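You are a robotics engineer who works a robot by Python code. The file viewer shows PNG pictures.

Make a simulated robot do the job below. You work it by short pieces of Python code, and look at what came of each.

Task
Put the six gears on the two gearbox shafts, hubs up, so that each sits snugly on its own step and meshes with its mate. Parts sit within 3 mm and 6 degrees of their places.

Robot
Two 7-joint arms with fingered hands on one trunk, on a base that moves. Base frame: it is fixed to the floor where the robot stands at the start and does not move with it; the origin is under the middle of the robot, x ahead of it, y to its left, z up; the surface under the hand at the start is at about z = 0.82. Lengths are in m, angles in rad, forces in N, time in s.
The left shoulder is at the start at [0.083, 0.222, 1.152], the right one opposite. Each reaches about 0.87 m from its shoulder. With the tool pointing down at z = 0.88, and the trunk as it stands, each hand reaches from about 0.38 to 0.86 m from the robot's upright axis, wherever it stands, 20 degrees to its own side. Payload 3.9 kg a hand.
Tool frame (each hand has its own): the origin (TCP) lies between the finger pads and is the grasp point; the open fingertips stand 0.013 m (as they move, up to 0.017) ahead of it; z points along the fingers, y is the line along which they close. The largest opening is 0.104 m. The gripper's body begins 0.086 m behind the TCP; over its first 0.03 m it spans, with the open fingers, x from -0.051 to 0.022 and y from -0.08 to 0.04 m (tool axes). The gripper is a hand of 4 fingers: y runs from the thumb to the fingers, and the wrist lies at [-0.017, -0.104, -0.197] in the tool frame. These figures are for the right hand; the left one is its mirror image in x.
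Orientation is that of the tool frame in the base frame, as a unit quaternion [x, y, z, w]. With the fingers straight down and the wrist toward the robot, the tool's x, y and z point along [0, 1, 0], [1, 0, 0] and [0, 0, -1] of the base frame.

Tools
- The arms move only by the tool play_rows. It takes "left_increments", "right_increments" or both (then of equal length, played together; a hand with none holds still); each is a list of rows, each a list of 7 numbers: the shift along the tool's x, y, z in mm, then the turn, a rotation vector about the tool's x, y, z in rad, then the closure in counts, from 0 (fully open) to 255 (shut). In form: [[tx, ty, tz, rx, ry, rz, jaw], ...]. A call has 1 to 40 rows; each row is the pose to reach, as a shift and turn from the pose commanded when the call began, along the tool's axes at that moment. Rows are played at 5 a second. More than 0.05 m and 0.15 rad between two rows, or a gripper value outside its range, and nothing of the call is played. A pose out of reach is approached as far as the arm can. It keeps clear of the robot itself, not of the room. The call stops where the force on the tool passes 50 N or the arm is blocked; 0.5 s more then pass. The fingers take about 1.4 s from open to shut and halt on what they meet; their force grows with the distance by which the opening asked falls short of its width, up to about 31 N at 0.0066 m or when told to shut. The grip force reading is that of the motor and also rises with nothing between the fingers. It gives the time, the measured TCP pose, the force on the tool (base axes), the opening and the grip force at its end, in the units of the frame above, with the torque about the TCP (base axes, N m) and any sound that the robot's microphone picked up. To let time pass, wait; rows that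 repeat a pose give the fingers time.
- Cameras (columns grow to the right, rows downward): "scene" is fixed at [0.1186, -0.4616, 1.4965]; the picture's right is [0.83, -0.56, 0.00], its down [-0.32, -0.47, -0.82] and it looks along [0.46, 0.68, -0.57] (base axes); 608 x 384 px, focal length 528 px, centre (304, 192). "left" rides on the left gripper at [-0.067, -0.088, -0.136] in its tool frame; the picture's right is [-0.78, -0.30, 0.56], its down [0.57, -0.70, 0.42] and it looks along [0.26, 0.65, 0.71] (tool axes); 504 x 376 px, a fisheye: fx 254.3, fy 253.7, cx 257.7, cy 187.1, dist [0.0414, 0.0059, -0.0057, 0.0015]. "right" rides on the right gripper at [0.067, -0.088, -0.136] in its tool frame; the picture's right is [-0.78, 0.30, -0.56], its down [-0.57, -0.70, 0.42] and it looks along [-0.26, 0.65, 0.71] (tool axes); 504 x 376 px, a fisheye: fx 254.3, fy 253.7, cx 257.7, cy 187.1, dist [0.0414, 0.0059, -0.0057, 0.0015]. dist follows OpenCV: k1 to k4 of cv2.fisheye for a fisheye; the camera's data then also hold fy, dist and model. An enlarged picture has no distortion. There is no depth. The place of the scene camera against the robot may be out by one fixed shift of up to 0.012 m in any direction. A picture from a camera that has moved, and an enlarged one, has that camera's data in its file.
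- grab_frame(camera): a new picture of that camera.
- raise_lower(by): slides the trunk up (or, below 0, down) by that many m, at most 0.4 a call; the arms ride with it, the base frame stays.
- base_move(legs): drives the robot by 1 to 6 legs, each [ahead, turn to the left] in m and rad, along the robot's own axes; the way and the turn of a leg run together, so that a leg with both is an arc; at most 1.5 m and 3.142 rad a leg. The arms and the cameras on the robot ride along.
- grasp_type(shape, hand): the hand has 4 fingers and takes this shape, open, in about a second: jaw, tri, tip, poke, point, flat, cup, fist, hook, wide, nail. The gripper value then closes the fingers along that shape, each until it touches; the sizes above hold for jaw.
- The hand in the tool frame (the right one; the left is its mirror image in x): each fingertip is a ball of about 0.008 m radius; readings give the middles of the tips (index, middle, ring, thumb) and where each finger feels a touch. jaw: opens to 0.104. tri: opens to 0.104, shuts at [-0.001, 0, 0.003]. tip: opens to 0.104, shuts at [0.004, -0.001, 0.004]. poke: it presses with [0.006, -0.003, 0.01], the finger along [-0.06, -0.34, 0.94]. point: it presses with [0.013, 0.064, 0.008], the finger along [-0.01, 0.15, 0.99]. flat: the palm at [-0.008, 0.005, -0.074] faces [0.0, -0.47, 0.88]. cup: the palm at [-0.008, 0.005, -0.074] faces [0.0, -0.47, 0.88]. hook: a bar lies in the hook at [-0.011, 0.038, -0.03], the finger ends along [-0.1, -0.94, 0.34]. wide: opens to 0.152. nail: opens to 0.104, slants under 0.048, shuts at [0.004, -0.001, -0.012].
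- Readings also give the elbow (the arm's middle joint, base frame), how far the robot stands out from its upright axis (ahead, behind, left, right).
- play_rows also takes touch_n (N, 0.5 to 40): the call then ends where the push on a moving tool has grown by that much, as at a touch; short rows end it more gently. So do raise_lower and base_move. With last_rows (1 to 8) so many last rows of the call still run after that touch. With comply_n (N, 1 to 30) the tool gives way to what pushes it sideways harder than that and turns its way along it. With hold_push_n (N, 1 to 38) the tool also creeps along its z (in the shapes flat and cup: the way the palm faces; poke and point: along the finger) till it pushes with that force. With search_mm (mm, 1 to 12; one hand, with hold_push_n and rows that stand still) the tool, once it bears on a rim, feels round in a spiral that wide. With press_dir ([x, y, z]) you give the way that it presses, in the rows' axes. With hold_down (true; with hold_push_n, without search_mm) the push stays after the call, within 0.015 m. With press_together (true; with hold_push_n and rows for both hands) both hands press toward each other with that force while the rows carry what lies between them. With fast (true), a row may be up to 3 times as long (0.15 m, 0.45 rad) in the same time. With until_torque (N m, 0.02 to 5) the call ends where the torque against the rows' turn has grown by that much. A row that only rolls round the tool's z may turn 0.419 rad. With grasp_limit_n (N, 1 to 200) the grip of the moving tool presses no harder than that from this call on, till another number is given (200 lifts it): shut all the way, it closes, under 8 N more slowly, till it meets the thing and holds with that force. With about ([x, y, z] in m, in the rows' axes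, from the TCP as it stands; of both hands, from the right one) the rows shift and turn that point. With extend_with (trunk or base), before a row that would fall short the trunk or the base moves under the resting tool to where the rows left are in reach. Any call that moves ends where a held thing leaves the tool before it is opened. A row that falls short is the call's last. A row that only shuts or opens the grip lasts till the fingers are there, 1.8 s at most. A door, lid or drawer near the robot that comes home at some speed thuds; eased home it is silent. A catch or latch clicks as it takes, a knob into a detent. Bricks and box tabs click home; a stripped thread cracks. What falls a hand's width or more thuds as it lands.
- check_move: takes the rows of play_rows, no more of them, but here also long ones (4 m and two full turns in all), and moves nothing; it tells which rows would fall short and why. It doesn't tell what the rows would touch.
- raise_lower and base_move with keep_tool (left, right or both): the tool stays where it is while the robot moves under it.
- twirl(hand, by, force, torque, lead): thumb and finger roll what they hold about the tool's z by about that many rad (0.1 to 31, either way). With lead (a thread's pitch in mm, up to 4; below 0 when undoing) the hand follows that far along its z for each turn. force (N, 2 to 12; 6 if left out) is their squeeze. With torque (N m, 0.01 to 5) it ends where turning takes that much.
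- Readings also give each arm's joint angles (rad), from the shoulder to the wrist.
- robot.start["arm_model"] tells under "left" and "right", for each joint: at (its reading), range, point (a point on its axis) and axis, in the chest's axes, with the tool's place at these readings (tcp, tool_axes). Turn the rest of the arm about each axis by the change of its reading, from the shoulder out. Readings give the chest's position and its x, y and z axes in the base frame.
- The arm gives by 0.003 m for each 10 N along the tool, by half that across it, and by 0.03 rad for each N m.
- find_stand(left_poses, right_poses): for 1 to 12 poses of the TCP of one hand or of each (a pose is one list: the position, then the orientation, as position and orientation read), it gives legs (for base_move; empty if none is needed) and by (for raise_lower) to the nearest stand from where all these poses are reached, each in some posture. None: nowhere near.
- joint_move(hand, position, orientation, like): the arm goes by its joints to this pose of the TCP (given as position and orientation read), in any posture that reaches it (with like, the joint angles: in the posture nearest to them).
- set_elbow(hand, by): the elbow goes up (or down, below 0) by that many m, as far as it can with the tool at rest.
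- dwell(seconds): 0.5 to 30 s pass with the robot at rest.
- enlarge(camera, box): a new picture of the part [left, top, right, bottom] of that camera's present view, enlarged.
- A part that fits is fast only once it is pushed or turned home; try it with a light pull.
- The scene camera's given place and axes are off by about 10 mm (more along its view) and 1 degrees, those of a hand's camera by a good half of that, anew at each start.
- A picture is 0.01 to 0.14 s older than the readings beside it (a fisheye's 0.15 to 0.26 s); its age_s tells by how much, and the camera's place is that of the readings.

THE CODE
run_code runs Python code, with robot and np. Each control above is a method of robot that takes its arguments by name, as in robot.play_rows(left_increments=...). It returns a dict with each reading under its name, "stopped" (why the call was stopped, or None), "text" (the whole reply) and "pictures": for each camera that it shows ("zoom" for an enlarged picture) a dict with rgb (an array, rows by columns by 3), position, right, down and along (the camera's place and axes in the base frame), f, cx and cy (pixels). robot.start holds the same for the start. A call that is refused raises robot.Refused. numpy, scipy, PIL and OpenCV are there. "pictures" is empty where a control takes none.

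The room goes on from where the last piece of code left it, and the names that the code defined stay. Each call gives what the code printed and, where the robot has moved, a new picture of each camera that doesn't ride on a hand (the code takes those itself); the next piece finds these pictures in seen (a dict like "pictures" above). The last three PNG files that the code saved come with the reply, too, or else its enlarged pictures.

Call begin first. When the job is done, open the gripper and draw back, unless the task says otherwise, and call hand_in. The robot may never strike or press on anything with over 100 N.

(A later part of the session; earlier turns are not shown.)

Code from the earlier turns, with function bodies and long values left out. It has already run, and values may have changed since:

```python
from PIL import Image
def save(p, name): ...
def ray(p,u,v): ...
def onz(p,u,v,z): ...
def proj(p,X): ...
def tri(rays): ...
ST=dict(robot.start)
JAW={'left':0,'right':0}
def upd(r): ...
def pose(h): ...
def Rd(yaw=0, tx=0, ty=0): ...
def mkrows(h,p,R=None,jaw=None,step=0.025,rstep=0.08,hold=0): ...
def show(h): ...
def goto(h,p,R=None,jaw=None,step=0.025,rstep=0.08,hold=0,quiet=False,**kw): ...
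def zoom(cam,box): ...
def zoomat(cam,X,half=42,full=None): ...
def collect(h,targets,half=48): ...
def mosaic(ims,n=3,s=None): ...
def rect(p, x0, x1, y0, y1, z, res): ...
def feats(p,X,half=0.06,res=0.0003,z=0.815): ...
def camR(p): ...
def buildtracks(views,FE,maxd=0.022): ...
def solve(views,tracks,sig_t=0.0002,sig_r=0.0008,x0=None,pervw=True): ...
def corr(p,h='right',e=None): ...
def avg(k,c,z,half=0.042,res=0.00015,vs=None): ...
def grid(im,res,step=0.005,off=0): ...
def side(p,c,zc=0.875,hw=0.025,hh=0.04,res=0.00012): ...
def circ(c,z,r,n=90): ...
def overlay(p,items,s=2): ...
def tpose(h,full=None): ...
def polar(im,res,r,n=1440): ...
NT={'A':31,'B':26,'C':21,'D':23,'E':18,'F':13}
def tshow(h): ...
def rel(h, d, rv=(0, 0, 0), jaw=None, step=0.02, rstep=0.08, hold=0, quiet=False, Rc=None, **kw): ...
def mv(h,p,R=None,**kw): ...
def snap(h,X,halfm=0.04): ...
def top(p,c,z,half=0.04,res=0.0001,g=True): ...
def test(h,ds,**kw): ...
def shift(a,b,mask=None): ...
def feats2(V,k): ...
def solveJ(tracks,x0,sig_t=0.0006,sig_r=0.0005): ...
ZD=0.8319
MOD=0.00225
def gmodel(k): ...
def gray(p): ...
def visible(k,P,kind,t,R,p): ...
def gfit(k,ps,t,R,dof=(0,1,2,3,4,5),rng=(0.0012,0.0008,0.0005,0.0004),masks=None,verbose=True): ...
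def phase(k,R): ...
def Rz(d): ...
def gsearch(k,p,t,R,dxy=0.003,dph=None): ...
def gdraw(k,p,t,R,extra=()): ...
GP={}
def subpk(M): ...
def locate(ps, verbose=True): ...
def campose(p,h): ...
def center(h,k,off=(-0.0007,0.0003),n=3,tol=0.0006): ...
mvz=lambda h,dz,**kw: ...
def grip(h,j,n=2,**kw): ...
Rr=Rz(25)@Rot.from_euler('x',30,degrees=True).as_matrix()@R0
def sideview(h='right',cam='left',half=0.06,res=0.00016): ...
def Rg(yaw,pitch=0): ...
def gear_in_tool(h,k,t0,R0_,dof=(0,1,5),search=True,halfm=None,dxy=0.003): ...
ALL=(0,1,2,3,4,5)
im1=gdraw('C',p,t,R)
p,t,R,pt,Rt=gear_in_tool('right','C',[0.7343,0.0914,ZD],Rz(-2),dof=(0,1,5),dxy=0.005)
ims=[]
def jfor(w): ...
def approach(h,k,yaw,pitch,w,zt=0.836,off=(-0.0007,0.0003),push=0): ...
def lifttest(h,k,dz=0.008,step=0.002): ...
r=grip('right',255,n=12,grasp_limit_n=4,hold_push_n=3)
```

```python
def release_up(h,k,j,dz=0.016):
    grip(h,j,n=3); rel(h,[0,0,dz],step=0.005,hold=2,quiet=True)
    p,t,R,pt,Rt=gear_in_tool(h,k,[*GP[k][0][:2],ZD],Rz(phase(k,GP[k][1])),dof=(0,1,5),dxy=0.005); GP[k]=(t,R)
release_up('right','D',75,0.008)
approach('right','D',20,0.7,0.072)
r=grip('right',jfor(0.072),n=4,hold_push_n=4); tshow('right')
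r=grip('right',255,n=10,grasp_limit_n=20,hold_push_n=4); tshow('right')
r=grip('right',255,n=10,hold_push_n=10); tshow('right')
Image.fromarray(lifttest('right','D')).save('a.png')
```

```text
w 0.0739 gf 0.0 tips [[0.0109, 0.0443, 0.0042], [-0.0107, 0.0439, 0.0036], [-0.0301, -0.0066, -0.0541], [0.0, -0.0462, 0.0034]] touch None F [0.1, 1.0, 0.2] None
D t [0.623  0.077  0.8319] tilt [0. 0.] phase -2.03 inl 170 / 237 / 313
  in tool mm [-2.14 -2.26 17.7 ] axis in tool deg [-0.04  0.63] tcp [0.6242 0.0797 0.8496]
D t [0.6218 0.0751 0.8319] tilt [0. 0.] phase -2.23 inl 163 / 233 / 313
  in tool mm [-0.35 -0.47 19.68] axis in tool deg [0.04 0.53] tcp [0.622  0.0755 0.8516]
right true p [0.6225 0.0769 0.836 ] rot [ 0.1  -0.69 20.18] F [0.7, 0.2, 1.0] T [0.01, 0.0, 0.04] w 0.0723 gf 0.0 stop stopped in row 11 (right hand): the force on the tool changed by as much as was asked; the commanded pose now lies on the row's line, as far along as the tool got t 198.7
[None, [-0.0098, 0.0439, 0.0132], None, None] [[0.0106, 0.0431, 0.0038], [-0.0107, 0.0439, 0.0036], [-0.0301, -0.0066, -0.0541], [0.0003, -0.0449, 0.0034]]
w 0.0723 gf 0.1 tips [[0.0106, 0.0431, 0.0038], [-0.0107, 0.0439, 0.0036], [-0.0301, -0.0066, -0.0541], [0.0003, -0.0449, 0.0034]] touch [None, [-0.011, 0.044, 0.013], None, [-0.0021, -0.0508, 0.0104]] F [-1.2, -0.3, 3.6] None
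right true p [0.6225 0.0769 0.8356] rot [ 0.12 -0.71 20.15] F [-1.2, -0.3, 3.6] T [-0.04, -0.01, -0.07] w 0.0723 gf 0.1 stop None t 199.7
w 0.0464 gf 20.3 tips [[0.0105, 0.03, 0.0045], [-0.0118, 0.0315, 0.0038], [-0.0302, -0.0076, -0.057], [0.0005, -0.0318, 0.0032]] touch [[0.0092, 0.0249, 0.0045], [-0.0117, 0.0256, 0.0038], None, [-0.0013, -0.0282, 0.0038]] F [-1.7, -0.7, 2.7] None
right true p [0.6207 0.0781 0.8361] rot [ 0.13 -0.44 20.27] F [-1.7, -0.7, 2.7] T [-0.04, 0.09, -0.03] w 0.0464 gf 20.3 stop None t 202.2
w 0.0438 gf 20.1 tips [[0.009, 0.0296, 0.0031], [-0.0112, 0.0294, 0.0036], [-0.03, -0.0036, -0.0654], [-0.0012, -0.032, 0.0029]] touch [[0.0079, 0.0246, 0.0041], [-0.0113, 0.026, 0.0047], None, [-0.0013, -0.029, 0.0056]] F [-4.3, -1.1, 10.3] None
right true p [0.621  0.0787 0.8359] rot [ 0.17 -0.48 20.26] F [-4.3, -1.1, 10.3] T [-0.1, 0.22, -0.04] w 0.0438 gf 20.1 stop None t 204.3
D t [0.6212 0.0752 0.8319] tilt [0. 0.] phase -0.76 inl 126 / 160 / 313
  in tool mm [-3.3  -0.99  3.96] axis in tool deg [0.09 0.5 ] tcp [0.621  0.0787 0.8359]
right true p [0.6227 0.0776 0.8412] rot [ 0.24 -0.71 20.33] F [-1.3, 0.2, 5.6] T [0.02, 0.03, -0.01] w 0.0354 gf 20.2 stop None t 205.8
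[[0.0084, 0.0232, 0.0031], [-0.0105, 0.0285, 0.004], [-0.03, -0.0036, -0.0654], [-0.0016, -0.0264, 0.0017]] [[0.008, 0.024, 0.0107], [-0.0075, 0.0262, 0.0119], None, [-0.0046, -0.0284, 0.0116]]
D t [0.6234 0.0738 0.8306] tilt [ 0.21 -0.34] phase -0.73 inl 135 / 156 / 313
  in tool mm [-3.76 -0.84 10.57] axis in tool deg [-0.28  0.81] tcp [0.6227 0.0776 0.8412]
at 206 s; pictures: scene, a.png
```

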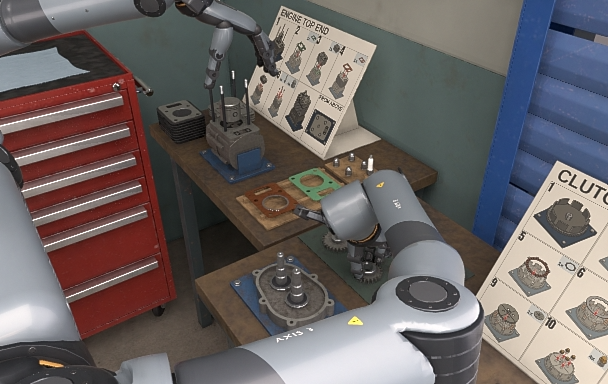

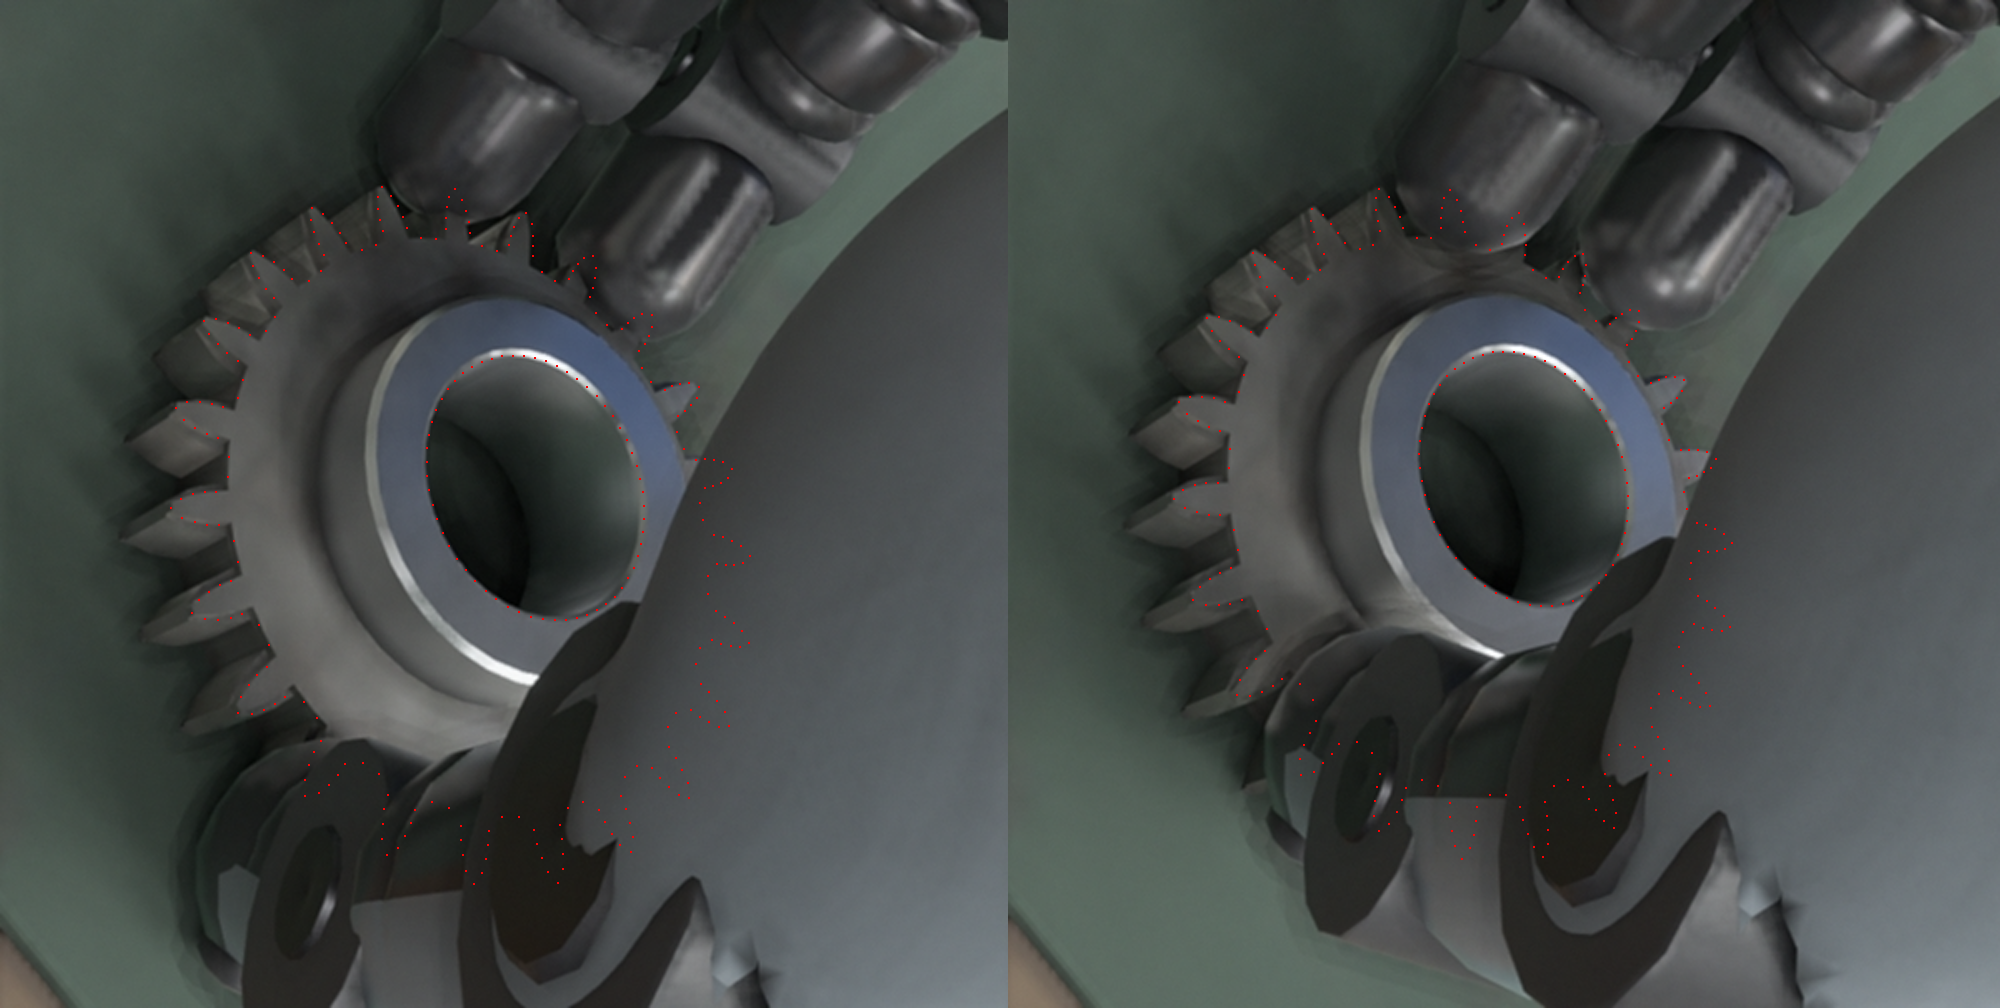

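```python
release_up('right','D',75,0.012)
approach('right','D',20,0.7,0.036,zt=0.846)
r=grip('right',JAW['right'],n=4,hold_push_n=3); tshow('right')
r=grip('right',255,n=8,grasp_limit_n=8,hold_push_n=3); tshow('right')
Image.fromarray(lifttest('right','D')).save('a.png')
```

```text
w 0.0735 gf 0.0 tips [[0.0112, 0.0439, 0.0041], [-0.0111, 0.0459, 0.0035], [-0.0299, -0.0075, -0.0539], [0.0003, -0.0464, 0.0032]] touch None F [-0.1, 0.8, -0.2] None
D t [0.6238 0.0732 0.8319] tilt [0. 0.] phase -1.11 inl 216 / 245 / 313
  in tool mm [-2.92 -1.06 19.44] axis in tool deg [-0.06  0.69] tcp [0.6235 0.0762 0.8513]
D t [0.6219 0.0743 0.8319] tilt [0. 0.] phase -1.1 inl 199 / 243 / 313
  in tool mm [ 0.72 -0.26 29.44] axis in tool deg [-0.03  0.65] tcp [0.622  0.0737 0.8613]
D t [0.6227 0.0736 0.8319] tilt [0. 0.] phase -1.18 inl 177 / 235 / 313
  in tool mm [ 0.05 -0.11 28.56] axis in tool deg [-0.08  0.68] tcp [0.6225 0.0736 0.8605]
right true p [0.6235 0.0745 0.8442] rot [-0.01 -0.69 20.18] F [0.2, -0.2, 0.4] T [0.01, -0.02, 0.01] w 0.0366 gf 0.0 stop stopped in row 10 (right hand): the force on the tool changed by as much as was asked; the commanded pose now lies on the row's line, as far along as the tool got t 213.9
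[None, [-0.01, 0.0241, 0.0122], None, None] [[0.0088, 0.0259, 0.0041], [-0.0115, 0.0261, 0.0035], [-0.0299, -0.0075, -0.0539], [0.0, -0.0274, 0.0025]]
w 0.0359 gf 0.0 tips [[0.0088, 0.0259, 0.0041], [-0.0106, 0.0259, 0.0048], [-0.0299, -0.0075, -0.0539], [0.0, -0.0274, 0.0025]] touch [None, [-0.0095, 0.0247, 0.0122], None, None] F [0.4, -0.3, 3.1] None
right true p [0.6215 0.0754 0.8438] rot [ 0.09 -0.9  19.72] F [0.4, -0.3, 3.1] T [0.03, -0.09, -0.02] w 0.0359 gf 0.0 stop None t 215.1
w 0.0303 gf 8.8 tips [[0.0089, 0.0202, 0.0041], [-0.0106, 0.0255, 0.0038], [-0.03, -0.0044, -0.0631], [0.0001, -0.0255, 0.0026]] touch [[0.008, 0.0173, 0.0069], [-0.0069, 0.0225, 0.014], None, [-0.0038, -0.0268, 0.0118]] F [0.1, 0.2, 2.5] None
right true p [0.6215 0.0747 0.8446] rot [ 0.17 -1.03 19.84] F [0.1, 0.2, 2.5] T [0.03, -0.09, -0.01] w 0.0303 gf 8.8 stop None t 217.1
D t [0.6225 0.0742 0.8319] tilt [0. 0.] phase -1.25 inl 124 / 168 / 313
  in tool mm [-0.76  0.52 12.75] axis in tool deg [-0.01  1.03] tcp [0.6215 0.0747 0.8446]
right true p [0.622  0.0743 0.8511] rot [ 0.08 -0.87 19.9 ] F [0.5, -0.5, 0.4] T [-0.02, 0.02, 0.04] w 0.0189 gf 5.3 stop stopped in row 7 (right hand): the held thing left the tool; the commanded pose is now the measured one t 219.4
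[[0.0073, 0.015, 0.0029], [-0.0109, 0.0167, 0.0042], [-0.03, -0.0044, -0.0631], [-0.0003, -0.013, 0.0022]] [None, [-0.0068, 0.0152, 0.0124], None, [-0.0028, -0.0135, 0.0106]]
D t [0.6235 0.0733 0.8312] tilt [ 0.07 -0.31] phase -0.69 inl 158 / 180 / 313
  in tool mm [-1.49  0.74 19.91] axis in tool deg [-0.39  0.82] tcp [0.622  0.0743 0.8511]
at 219 s; pictures: scene, a.png
```

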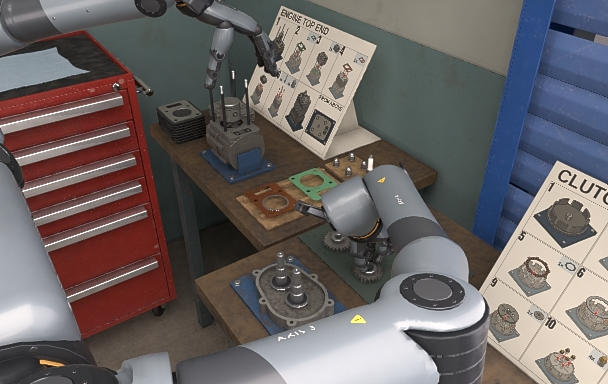

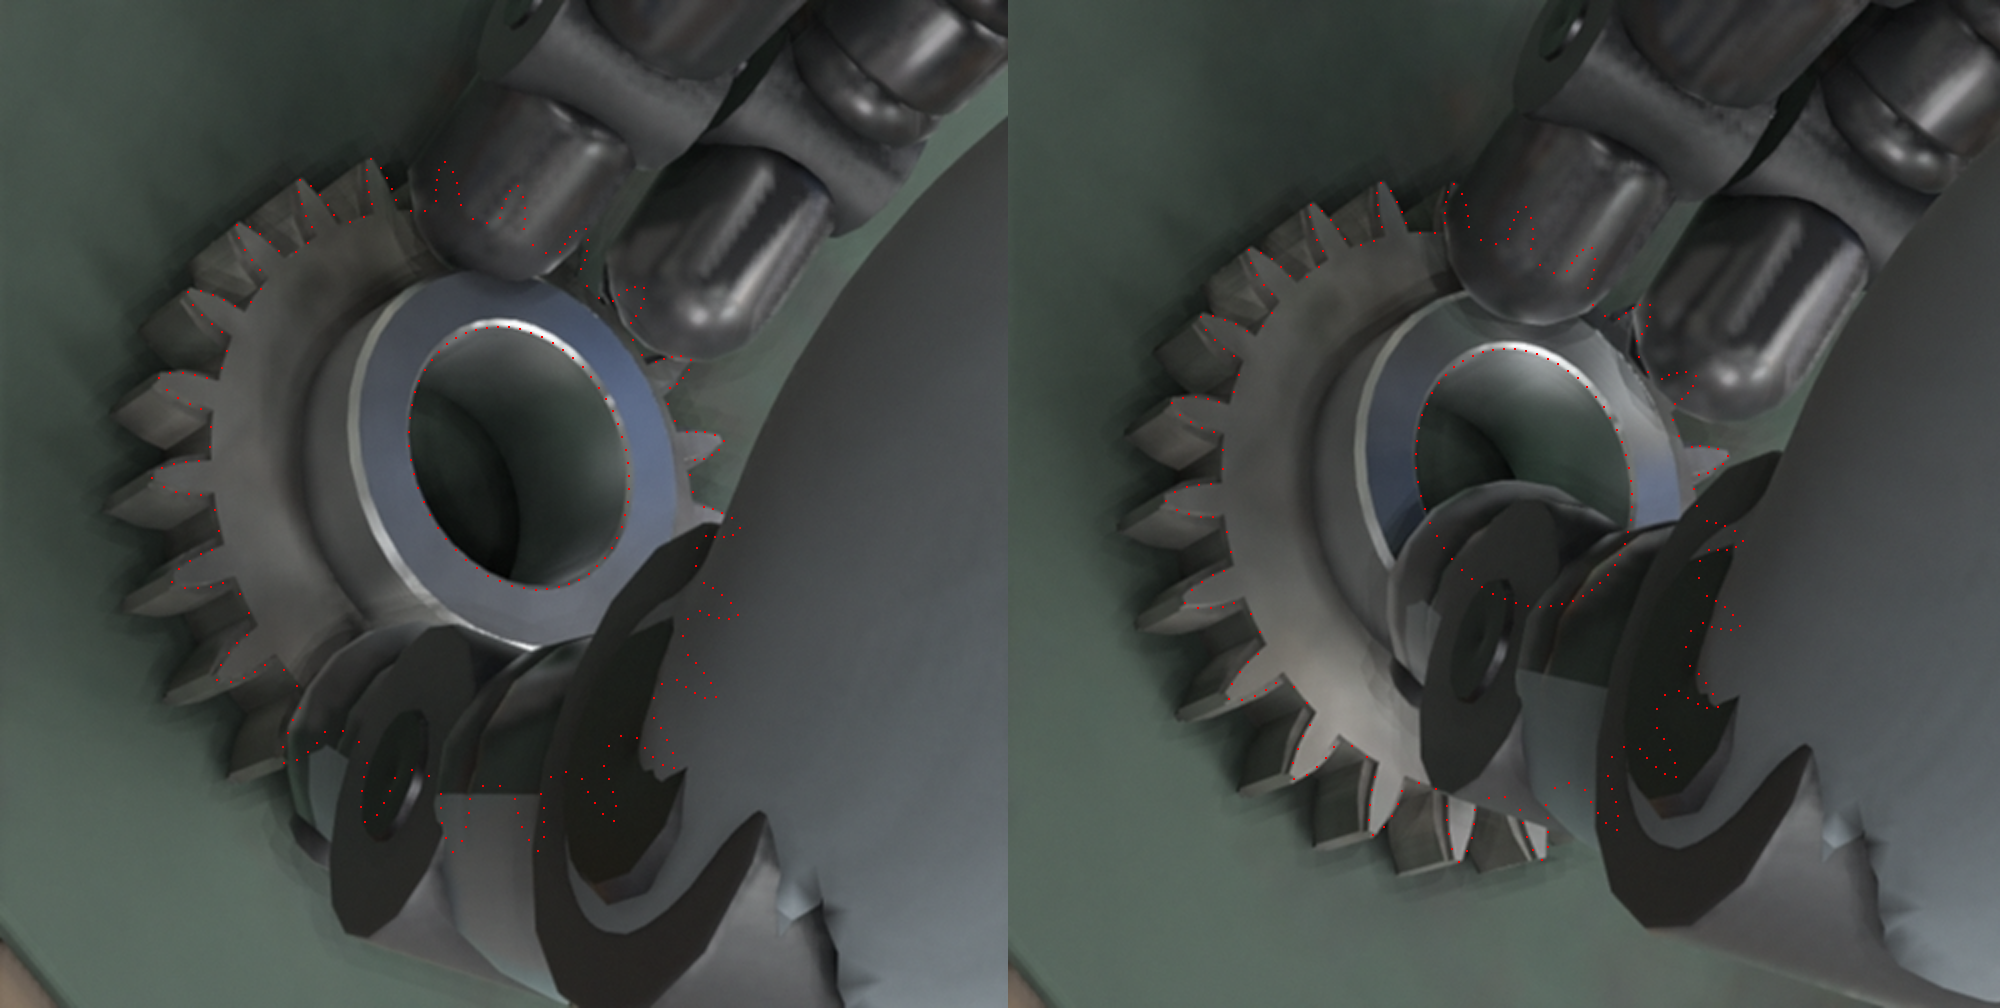

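```python
release_up('right','D',170,0.008)
grip('right',200,n=3)
center('right','D',n=2)
r=rel('right',[0,0,-0.012],step=0.001,touch_n=2); print(r.get('right_touch'),r['right_fingertips'])
r=grip('right',200,n=6,hold_push_n=12); tshow('right')
for d in([0.005,0,0],[-0.010,0,0],[0.005,0,0]):
    r=rel('right',d,step=0.001,hold=6,hold_push_n=12); print([l for l in r['text'].split('\n') if 'mean' in l or 'touch' in l])
    p,t,R,pt,Rt=gear_in_tool('right','D',*GP['D'],dxy=0.007); GP['D']=(t,R)
```

```text
w 0.0325 gf 0.1 tips [[0.0094, 0.0254, 0.004], [-0.0111, 0.0249, 0.0044], [-0.0302, -0.0071, -0.0546], [-0.0001, -0.0265, 0.0029]] touch None F [0.3, 0.0, 0.3] None
D t [0.6227 0.0737 0.8319] tilt [0. 0.] phase -0.81 inl 173 / 225 / 313
  in tool mm [-1.31 -0.1  26.49] axis in tool deg [0.03 0.79] tcp [0.622  0.0749 0.8584]
w 0.0232 gf 0.1 tips [[0.0089, 0.0182, 0.0037], [-0.0108, 0.0187, 0.0044], [-0.0302, -0.0071, -0.0546], [0.0001, -0.0203, 0.0029]] touch None F [0.0, 0.4, -0.2] None
D t [0.6223 0.0738 0.8319] tilt [0. 0.] phase -0.81 inl 153 / 205 / 313
  in tool mm [-1.12 -0.51 26.39] axis in tool deg [0.02 0.78] tcp [0.6221 0.0749 0.8583]
D t [0.6223 0.0755 0.8319] tilt [0. 0.] phase -0.87 inl 152 / 206 / 313
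  in tool mm [-0.7   0.27 26.4 ] axis in tool deg [0.04 0.85] tcp [0.6215 0.076  0.8583]
right true p [0.6231 0.0748 0.8479] rot [ 0.08 -0.9  19.99] F [0.0, 0.4, 1.6] T [-0.04, 0.0, 0.0] w 0.0235 gf 0.0 stop None t 226.3
[[0.0079, 0.0136, 0.0085], [-0.0098, 0.0135, 0.0078], None, [-0.0006, -0.013, 0.0086]] [[0.0089, 0.0182, 0.0037], [-0.0108, 0.0187, 0.0044], [-0.0302, -0.0071, -0.0546], [0.0001, -0.0203, 0.0029]]
w 0.0252 gf 8.1 tips [[0.0091, 0.0202, 0.004], [-0.011, 0.0197, 0.0036], [-0.03, -0.0069, -0.0575], [-0.0015, -0.0209, 0.0032]] touch [[0.0078, 0.0151, 0.007], [-0.0092, 0.0147, 0.0046], None, [-0.0012, -0.0223, 0.011]] F [-0.1, -0.8, 11.7] None
right true p [0.6211 0.0741 0.8442] rot [ 0.27 -0.83 19.91] F [-0.1, -0.8, 11.7] T [-0.1, 0.19, -0.01] w 0.0252 gf 8.1 stop None t 228.0
right true p [0.6239 0.0748 0.8439] rot [ 0.16 -0.42 19.91] F [-6.9, -1.6, 10.5] T [-0.11, 0.27, -0.02] w 0.025 gf 7.8 stop None t 230.4
['left_mean force: [-0.17, 0.08, 0.06]', 'right_mean force: [-5.69, -1.34, 11.96]', 'right_touch: [[0.0062, 0.0125, 0.0039], [-0.0089, 0.0127, 0.0041], -, [-0.0014, -0.0226, 0.0088]]']
D t [0.6229 0.0735 0.8319] tilt [0. 0.] phase -1.08 inl 115 / 162 / 313
  in tool mm [-0.85 -1.49 11.98] axis in tool deg [0.08 0.44] tcp [0.6239 0.0748 0.8439]
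right true p [0.6201 0.0739 0.8449] rot [ 0.07 -1.33 19.85] F [6.5, -1.2, 10.9] T [-0.01, -0.06, 0.03] w 0.0242 gf 7.9 stop None t 234.1
['left_mean force: [-0.14, -0.09, 0.02]', 'right_mean force: [5.86, -0.92, 11.99]', 'right_touch: [[0.0076, 0.0177, 0.0073], [-0.009, 0.0171, 0.0071], -, [0.0001, -0.0179, 0.0097]]']
D t [0.6234 0.0734 0.8319] tilt [0. 0.] phase -0.93 inl 138 / 168 / 313
  in tool mm [-1.51  2.56 13.02] axis in tool deg [-0.16  1.32] tcp [0.6201 0.0739 0.8449]
right true p [0.6234 0.0744 0.8448] rot [ 0.14 -0.87 19.89] F [-0.8, -1.5, 11.1] T [-0.08, 0.16, 0.05] w 0.0247 gf 7.8 stop None t 236.8
['left_mean force: [-0.05, 0.18, -0.04]', 'right_mean force: [0.56, -1.57, 12.18]', 'right_touch: [[0.0066, 0.0153, 0.0053], [-0.0091, 0.0157, 0.0052], -, [-0.0013, -0.0206, 0.0087]]']
D t [0.6245 0.0734 0.8319] tilt [0. 0.] phase -1.25 inl 134 / 172 / 313
  in tool mm [-1.25  0.53 12.9 ] axis in tool deg [-0.01  0.88] tcp [0.6234 0.0744 0.8448]
at 237 s; pictures: scene, 742_zoom.png, 747_zoom.png, 752_zoom.png
```

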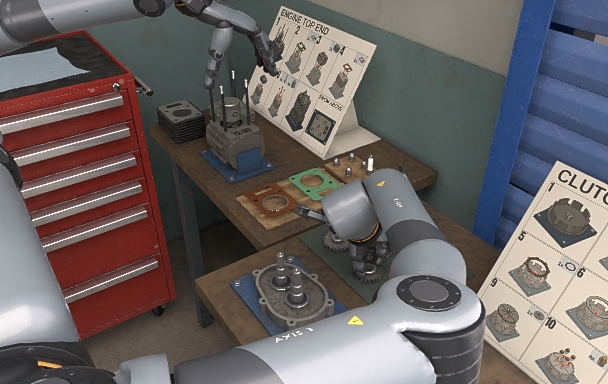

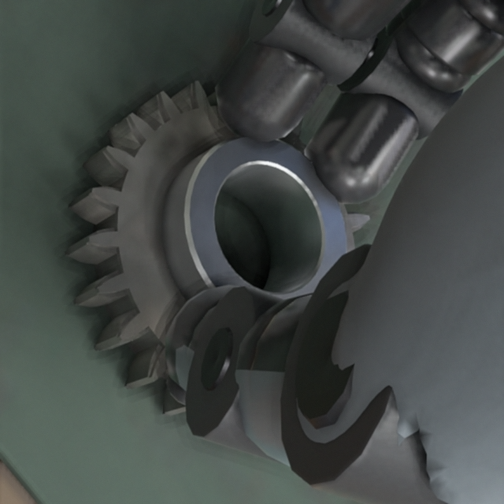

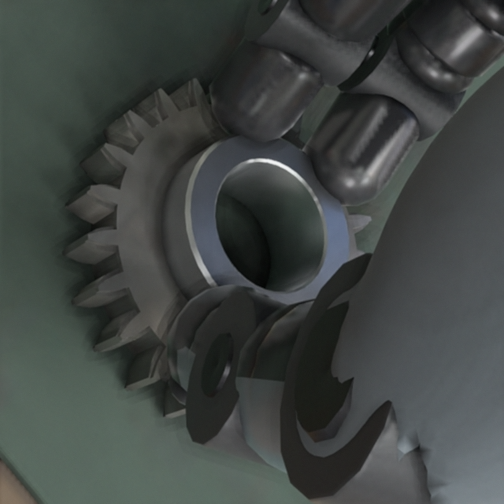

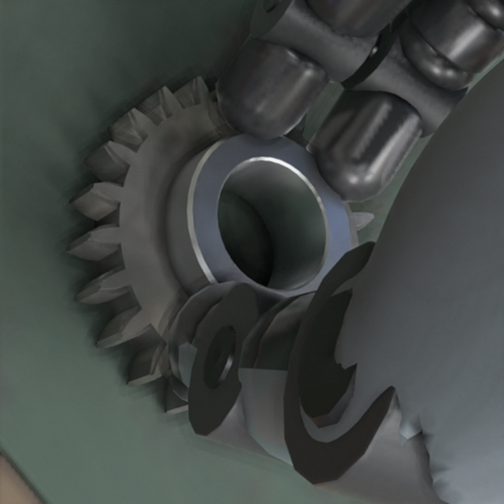

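```python
def logstep(h,k,dz,t,R):
    r=rel(h,[0,0,dz],step=0.001,hold=4,quiet=True)
    pt,Rt=tpose(h)
    p=snap(h,t+[0,0,0.003],max(0.03,MOD*NT[k]/2+0.012)); t,R,inl=gfit(k,p,t,R,verbose=False,rng=(0.0012,0.0008,0.0008,0.0005,0.0004))
    pt,Rt=campose(p,h)
    print('z %.4f'%pt[2],'F',r.get(h+'_mean force'),'w',r[h+'_grip_width'],r[h+'_grasp_force'],'gear in tool',(Rt.T@(t-pt)*1000).round(1),'gz %.4f'%t[2],np.degrees(R[:2,2]).round(1),inl,r['stopped'])
    print('    tips',[(np.array(a)*1000).round(1).tolist() for i,a in enumerate(r[h+'_fingertips']) if i!=2],'touch',[None if a is None else (np.array(a)*1000).round(1).tolist() for a in (r.get(h+'_touch') or [])])
    return t,R
t,R=GP['D']
for i in range(8): t,R=logstep('right','D',0.001,t,R)
```

```text
z 0.8449 F [0.48, -1.41, 9.42] w 0.0247 8.2 gear in tool [-1.2  0.5 12.9] gz 0.8320 [ 0.8 -0.1] 139 None
    tips [[9.2, 19.6, 3.6], [-11.3, 20.2, 4.4], [-1.5, -20.4, 2.8]] touch [[7.1, 15.2, 4.7], [-9.0, 13.5, 4.5], None, [-1.0, -19.4, 9.3]]
z 0.8449 F [0.92, -0.44, 7.41] w 0.0246 7.6 gear in tool [-1.2  1.2 13.6] gz 0.8313 [ 0.4 -0.5] 141 None
    tips [[9.2, 19.6, 3.6], [-11.3, 20.2, 4.4], [-0.2, -19.7, 3.4]] touch [[7.0, 14.8, 4.6], [-8.5, 14.4, 4.9], None, [-1.1, -19.3, 7.4]]
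z 0.8449 F [0.5, -0.91, 7.69] w 0.0246 7.5 gear in tool [-1.3  1.1 13.7] gz 0.8312 [ 0.5 -0.5] 143 None
    tips [[9.2, 19.6, 3.6], [-11.3, 20.2, 4.4], [-0.7, -20.5, 3.2]] touch [[6.7, 15.2, 5.3], [-8.7, 14.5, 4.8], None, [-1.0, -19.5, 7.9]]
z 0.8449 F [0.16, -1.09, 6.26] w 0.0246 8.0 gear in tool [-1.3  1.1 13.6] gz 0.8313 [ 0.4 -0.2] 149 None
    tips [[9.2, 19.6, 3.6], [-11.3, 20.2, 4.4], [-0.7, -20.5, 3.2]] touch [[5.2, 13.6, 4.7], [-8.9, 15.0, 4.8], None, [0.4, -18.2, 8.0]]
z 0.8451 F [-0.01, -0.59, 2.93] w 0.0246 8.1 gear in tool [-1.2  1.1 13.9] gz 0.8313 [ 0.5 -0.5] 148 None
    tips [[9.2, 19.6, 3.6], [-11.3, 20.2, 4.4], [-0.2, -20.0, 2.5]] touch [[6.3, 14.2, 4.6], [-8.7, 15.2, 5.4], None, [0.2, -16.8, 6.8]]
z 0.8451 F [0.54, -0.23, 3.45] w 0.0246 7.8 gear in tool [-1.2  1.1 13.8] gz 0.8313 [ 0.5 -0.3] 144 None
    tips [[9.2, 19.6, 3.6], [-11.3, 20.2, 4.4], [-0.2, -20.0, 2.5]] touch [[6.6, 13.7, 4.6], [-9.8, 15.1, 5.9], None, [-0.2, -16.6, 7.5]]
z 0.8453 F [0.1, -0.16, 1.11] w 0.0246 8.2 gear in tool [-1.1  0.9 13.8] gz 0.8316 [ 0.4 -0.4] 134 None
    tips [[9.2, 19.6, 3.6], [-11.3, 20.2, 4.4], [-0.2, -20.0, 2.5]] touch [[5.8, 14.3, 4.6], [-9.0, 13.7, 5.5], None, [0.5, -15.3, 6.7]]
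z 0.8478 F [-0.2, -0.57, 0.22] w 0.0245 5.2 gear in tool [-1.3  0.8 15.3] gz 0.8325 [ 0.4 -0.6] 135 None
    tips [[8.5, 16.4, 3.2], [-11.0, 18.8, 3.4], [-0.8, -19.2, 2.8]] touch [[5.8, 14.1, 7.8], [-8.8, 14.7, 8.4], None, [-0.8, -14.0, 7.2]]
at 246 s; pictures: scene, 783_zoom.png, 788_zoom.png, 793_zoom.png
```

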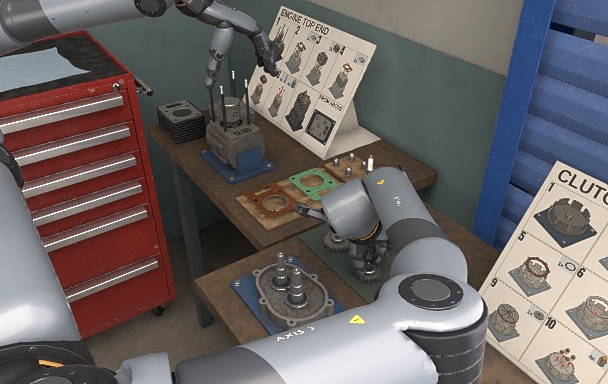

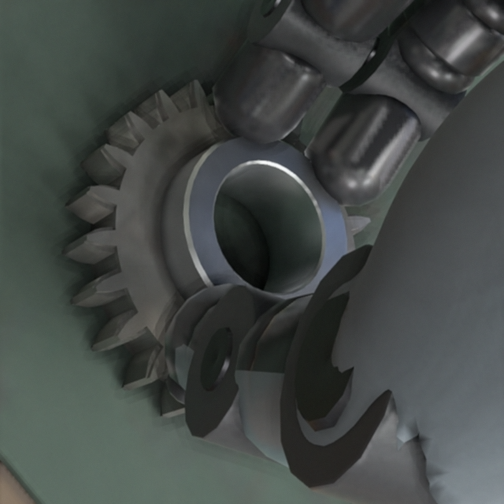

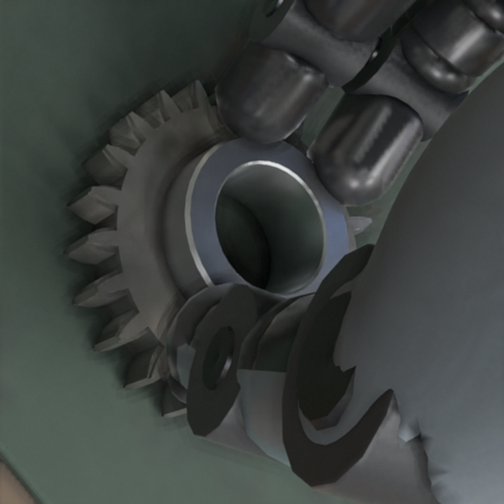

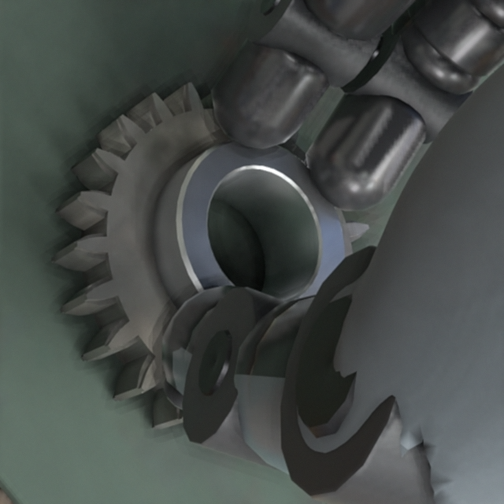

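```python
for i in range(4): t,R=logstep('right','D',0.001,t,R)
```

```text
z 0.8498 F [0.29, 0.26, 2.77] w 0.0215 0.7 gear in tool [-1.4  1.2 17.8] gz 0.8320 [ 0.3 -0.5] 140 None
    tips [[7.5, 19.0, 4.3], [-11.3, 18.6, 3.7], [0.4, -19.1, 2.8]] touch [[5.6, 14.5, 9.4], [-8.7, 14.3, 8.8], None, [-1.1, -14.6, 8.2]]
z 0.8496 F [-0.25, -0.09, 2.33] w 0.0226 0.6 gear in tool [-1.6  1.3 18. ] gz 0.8317 [ 0.2 -0.4] 149 None
    tips [[7.5, 19.0, 4.3], [-11.5, 18.9, 3.2], [0.4, -19.1, 2.8]] touch [[5.8, 15.0, 9.4], [-8.8, 15.0, 9.5], None, [-1.0, -13.7, 8.3]]
z 0.8499 F [-0.37, 0.13, 1.77] w 0.0226 1.0 gear in tool [-1.6  1.2 18.1] gz 0.8319 [ 0.3 -0.5] 147 None
    tips [[7.5, 19.0, 4.3], [-11.5, 18.9, 3.2], [0.4, -19.1, 2.8]] touch [[6.2, 15.0, 9.2], None, None, [-1.3, -14.3, 9.4]]
z 0.8496 F [-0.07, 0.29, 0.28] w 0.0214 0.9 gear in tool [-1.7  1.1 19.2] gz 0.8304 [ 0.3 -0.6] 148 None
    tips [[7.5, 19.0, 4.3], [-10.2, 18.8, 3.1], [0.4, -19.1, 2.8]] touch []
at 251 s; pictures: scene, 804_zoom.png, 809_zoom.png, 814_zoom.png
```

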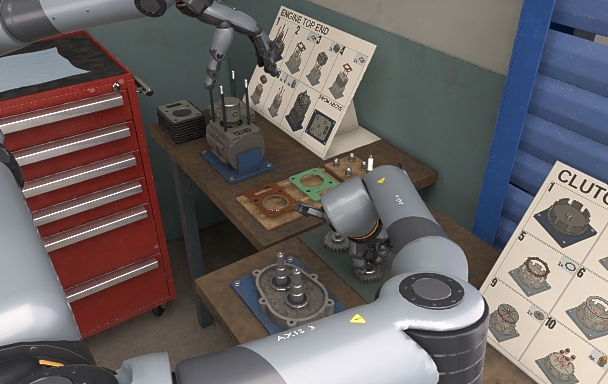

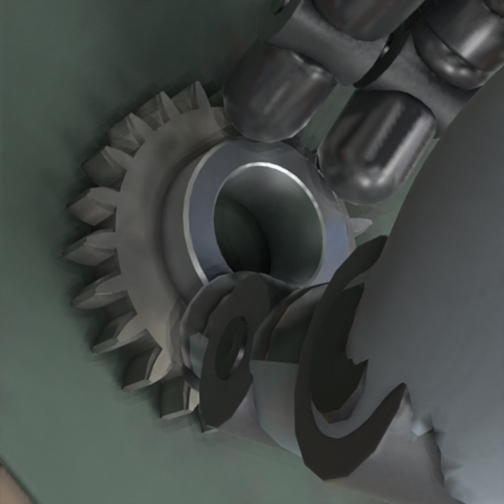

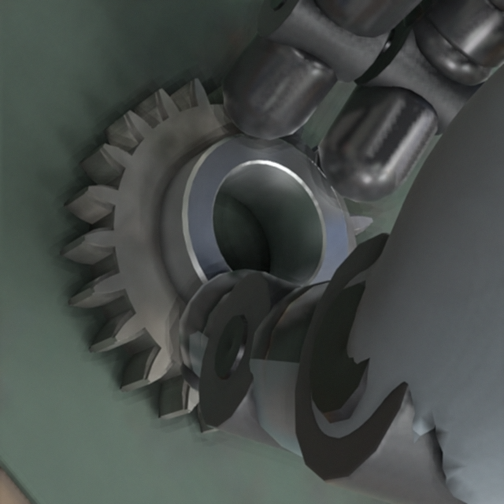

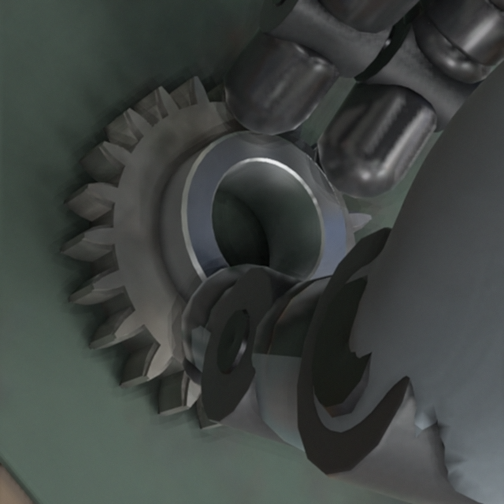

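```python
release_up('right','D',120,0.03)
upd(robot.grasp_type(shape='nail',hand='right')); JAW['right']=0
grip('right',155,n=4)
c=GP['D'][0]
mv('right',[c[0],c[1],0.852],Rg(20,0),step=0.01,hold=2)
center('right','D',off=(0.005,-0.0016),n=3,tol=0.0008)
rel('right',[0,0,-0.012],step=0.005,hold=1,quiet=True)
p,t,R,pt,Rt=gear_in_tool('right','D',*GP['D'])
Image.fromarray(gdraw('D',p,t,R)).save('a.png')
```

```text
w 0.0535 gf 0.0 tips [[0.0098, 0.0352, 0.004], [-0.0108, 0.0362, 0.0041], [-0.0306, -0.0069, -0.0545], [0.0001, -0.038, 0.0023]] touch None F [0.3, -0.4, 0.0] None
D t [0.622  0.0738 0.8319] tilt [0. 0.] phase -1.58 inl 208 / 257 / 313
  in tool mm [-1.39 -0.01 47.83] axis in tool deg [0.03 0.87] tcp [0.6209 0.0749 0.8797]
w 0.0406 gf 0.0 tips [[0.0096, 0.027, -0.0112], [-0.0114, -0.0037, -0.0462], [-0.0306, -0.0069, -0.0545], [0.0, -0.029, -0.0134]] touch None F [0.1, -0.7, 0.2] None
right true p [0.6225 0.0734 0.8512] rot [ 0.13 -0.12 19.99] F [1.2, 0.0, -0.1] T [-0.02, 0.01, 0.03] w 0.0406 gf 0.0 stop None t 258.0
D t [0.6215 0.0742 0.8319] tilt [0. 0.] phase -1.52 inl 163 / 222 / 313
  in tool mm [ 1.05 -0.73 19.29] axis in tool deg [0.11 0.14] tcp [0.6225 0.0734 0.8512]
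D t [0.6226 0.0742 0.8319] tilt [0. 0.] phase -1.58 inl 183 / 252 / 313
  in tool mm [ 4.17 -1.07 19.77] axis in tool deg [0.13 0.14] tcp [0.625  0.0706 0.8517]
D t [0.623  0.0738 0.8319] tilt [0. 0.] phase -1.64 inl 174 / 237 / 313
  in tool mm [ 4.82 -1.82 20.15] axis in tool deg [0.15 0.14] tcp [0.6263 0.0698 0.852 ]
D t [0.6224 0.073  0.8319] tilt [0. 0.] phase -1.52 inl 168 / 234 / 313
  in tool mm [ 5.17 -1.81  8.28] axis in tool deg [0.04 0.08] tcp [0.6259 0.0687 0.8402]
at 260 s; pictures: scene, a.png
```

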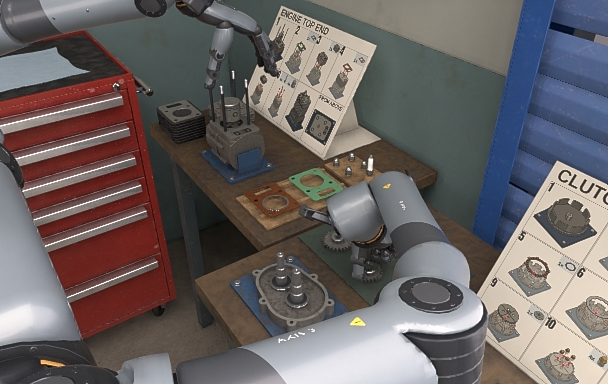

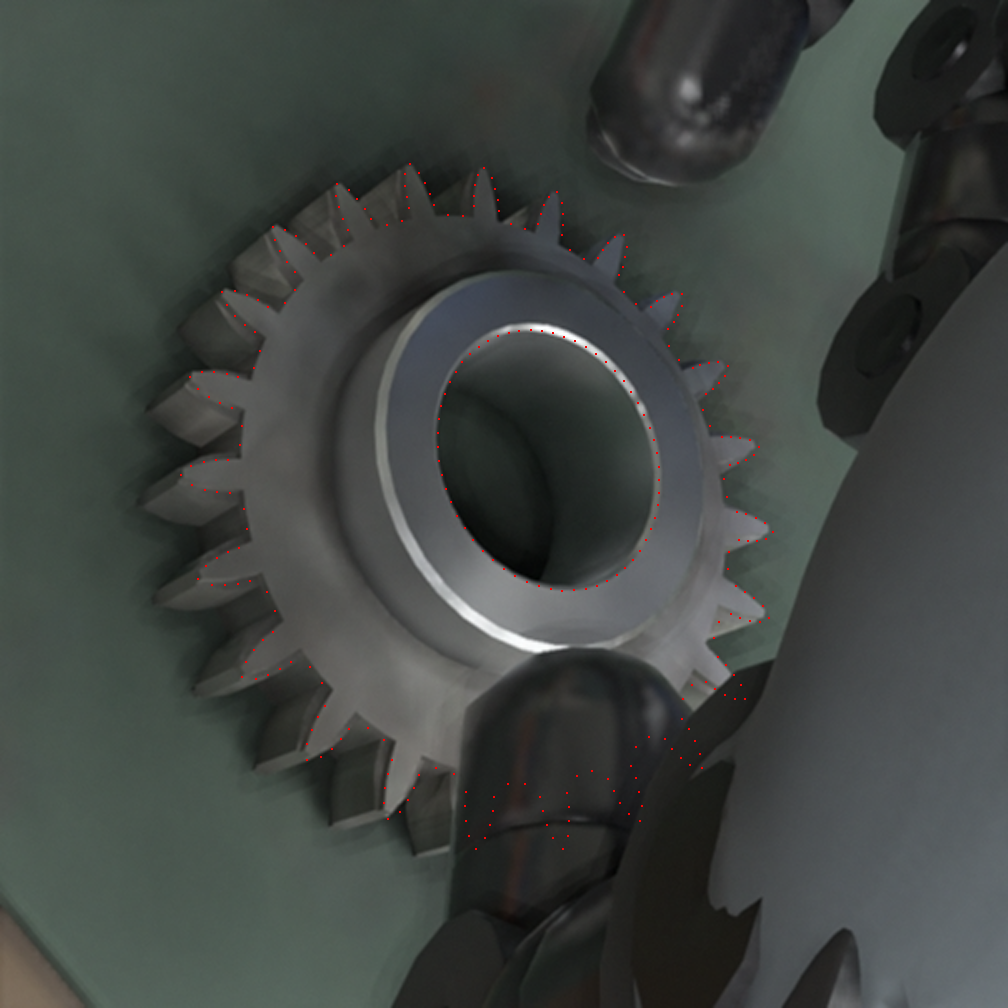

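```python
r=rel('right',[0,0,-0.016],step=0.001,touch_n=2); print(r.get('right_touch'),r['right_fingertips'])
r=grip('right',JAW['right'],n=4,hold_push_n=3); tshow('right')
r=grip('right',255,n=10,grasp_limit_n=7,hold_push_n=3); tshow('right')
Image.fromarray(lifttest('right','D',dz=0.010)).save('a.png'); print(ST.get('right_mean force'))
```

```text
right true p [0.6264 0.0701 0.8278] rot [ 0.16 -0.08 19.9 ] F [0.6, -0.2, 1.1] T [0.03, 0.0, 0.03] w 0.0402 gf 0.0 stop stopped in row 16 (right hand): the force on the tool changed by as much as was asked; the commanded pose now lies on the row's line, as far along as the tool got t 264.1
[[0.009, 0.0226, -0.004], None, None, None] [[0.0093, 0.0267, -0.012], [-0.0114, -0.0037, -0.0462], [-0.0306, -0.0069, -0.0545], [0.0, -0.029, -0.0134]]
w 0.041 gf 0.0 tips [[0.0093, 0.0267, -0.012], [-0.0114, -0.0037, -0.0462], [-0.0306, -0.0069, -0.0545], [0.0008, -0.0287, -0.0143]] touch [[0.0086, 0.0215, -0.0046], None, None, [0.0056, -0.0243, -0.005]] F [-0.3, -0.6, 2.7] None
right true p [0.6251 0.0699 0.8272] rot [ 0.13 -0.13 19.9 ] F [-0.3, -0.6, 2.7] T [0.05, 0.01, 0.0] w 0.041 gf 0.0 stop None t 265.1
w 0.0341 gf 6.7 tips [[0.009, 0.0244, -0.0124], [-0.0116, -0.0024, -0.0562], [-0.0299, -0.0054, -0.0638], [0.0002, -0.0242, -0.0145]] touch [[0.0069, 0.0202, -0.0044], None, None, [0.0025, -0.0177, -0.0135]] F [2.4, 1.6, 2.3] None
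right true p [0.6269 0.0704 0.8282] rot [ 0.24 -0.28 19.94] F [2.4, 1.6, 2.3] T [0.05, -0.06, -0.01] w 0.0341 gf 6.7 stop None t 267.4
D t [0.6226 0.0734 0.8319] tilt [0. 0.] phase -1.39 inl 153 / 204 / 313
  in tool mm [ 4.26 -2.95 -3.73] axis in tool deg [0.19 0.31] tcp [0.6269 0.0704 0.8282]
right true p [0.625  0.0693 0.8355] rot [ 0.09  0.06 19.94] F [0.4, -0.3, -1.7] T [0.0, 0.01, 0.01] w 0.0246 gf 6.6 stop None t 269.2
[[0.0084, 0.0187, -0.0123], [-0.0108, -0.0029, -0.0577], [-0.0299, -0.0054, -0.0638], [0.0007, -0.0217, -0.0124]] [[0.0077, 0.0143, -0.0055], None, None, [0.0018, -0.0162, -0.0048]]
D t [0.6228 0.0731 0.8321] tilt [0.76 0.73] phase -0.63 inl 198 / 226 / 313
  in tool mm [ 4.35 -0.8   3.4 ] axis in tool deg [0.53 0.92] tcp [0.625  0.0693 0.8355]
[-0.15, 0.34, -1.55]
at 269 s; pictures: scene, a.png
```

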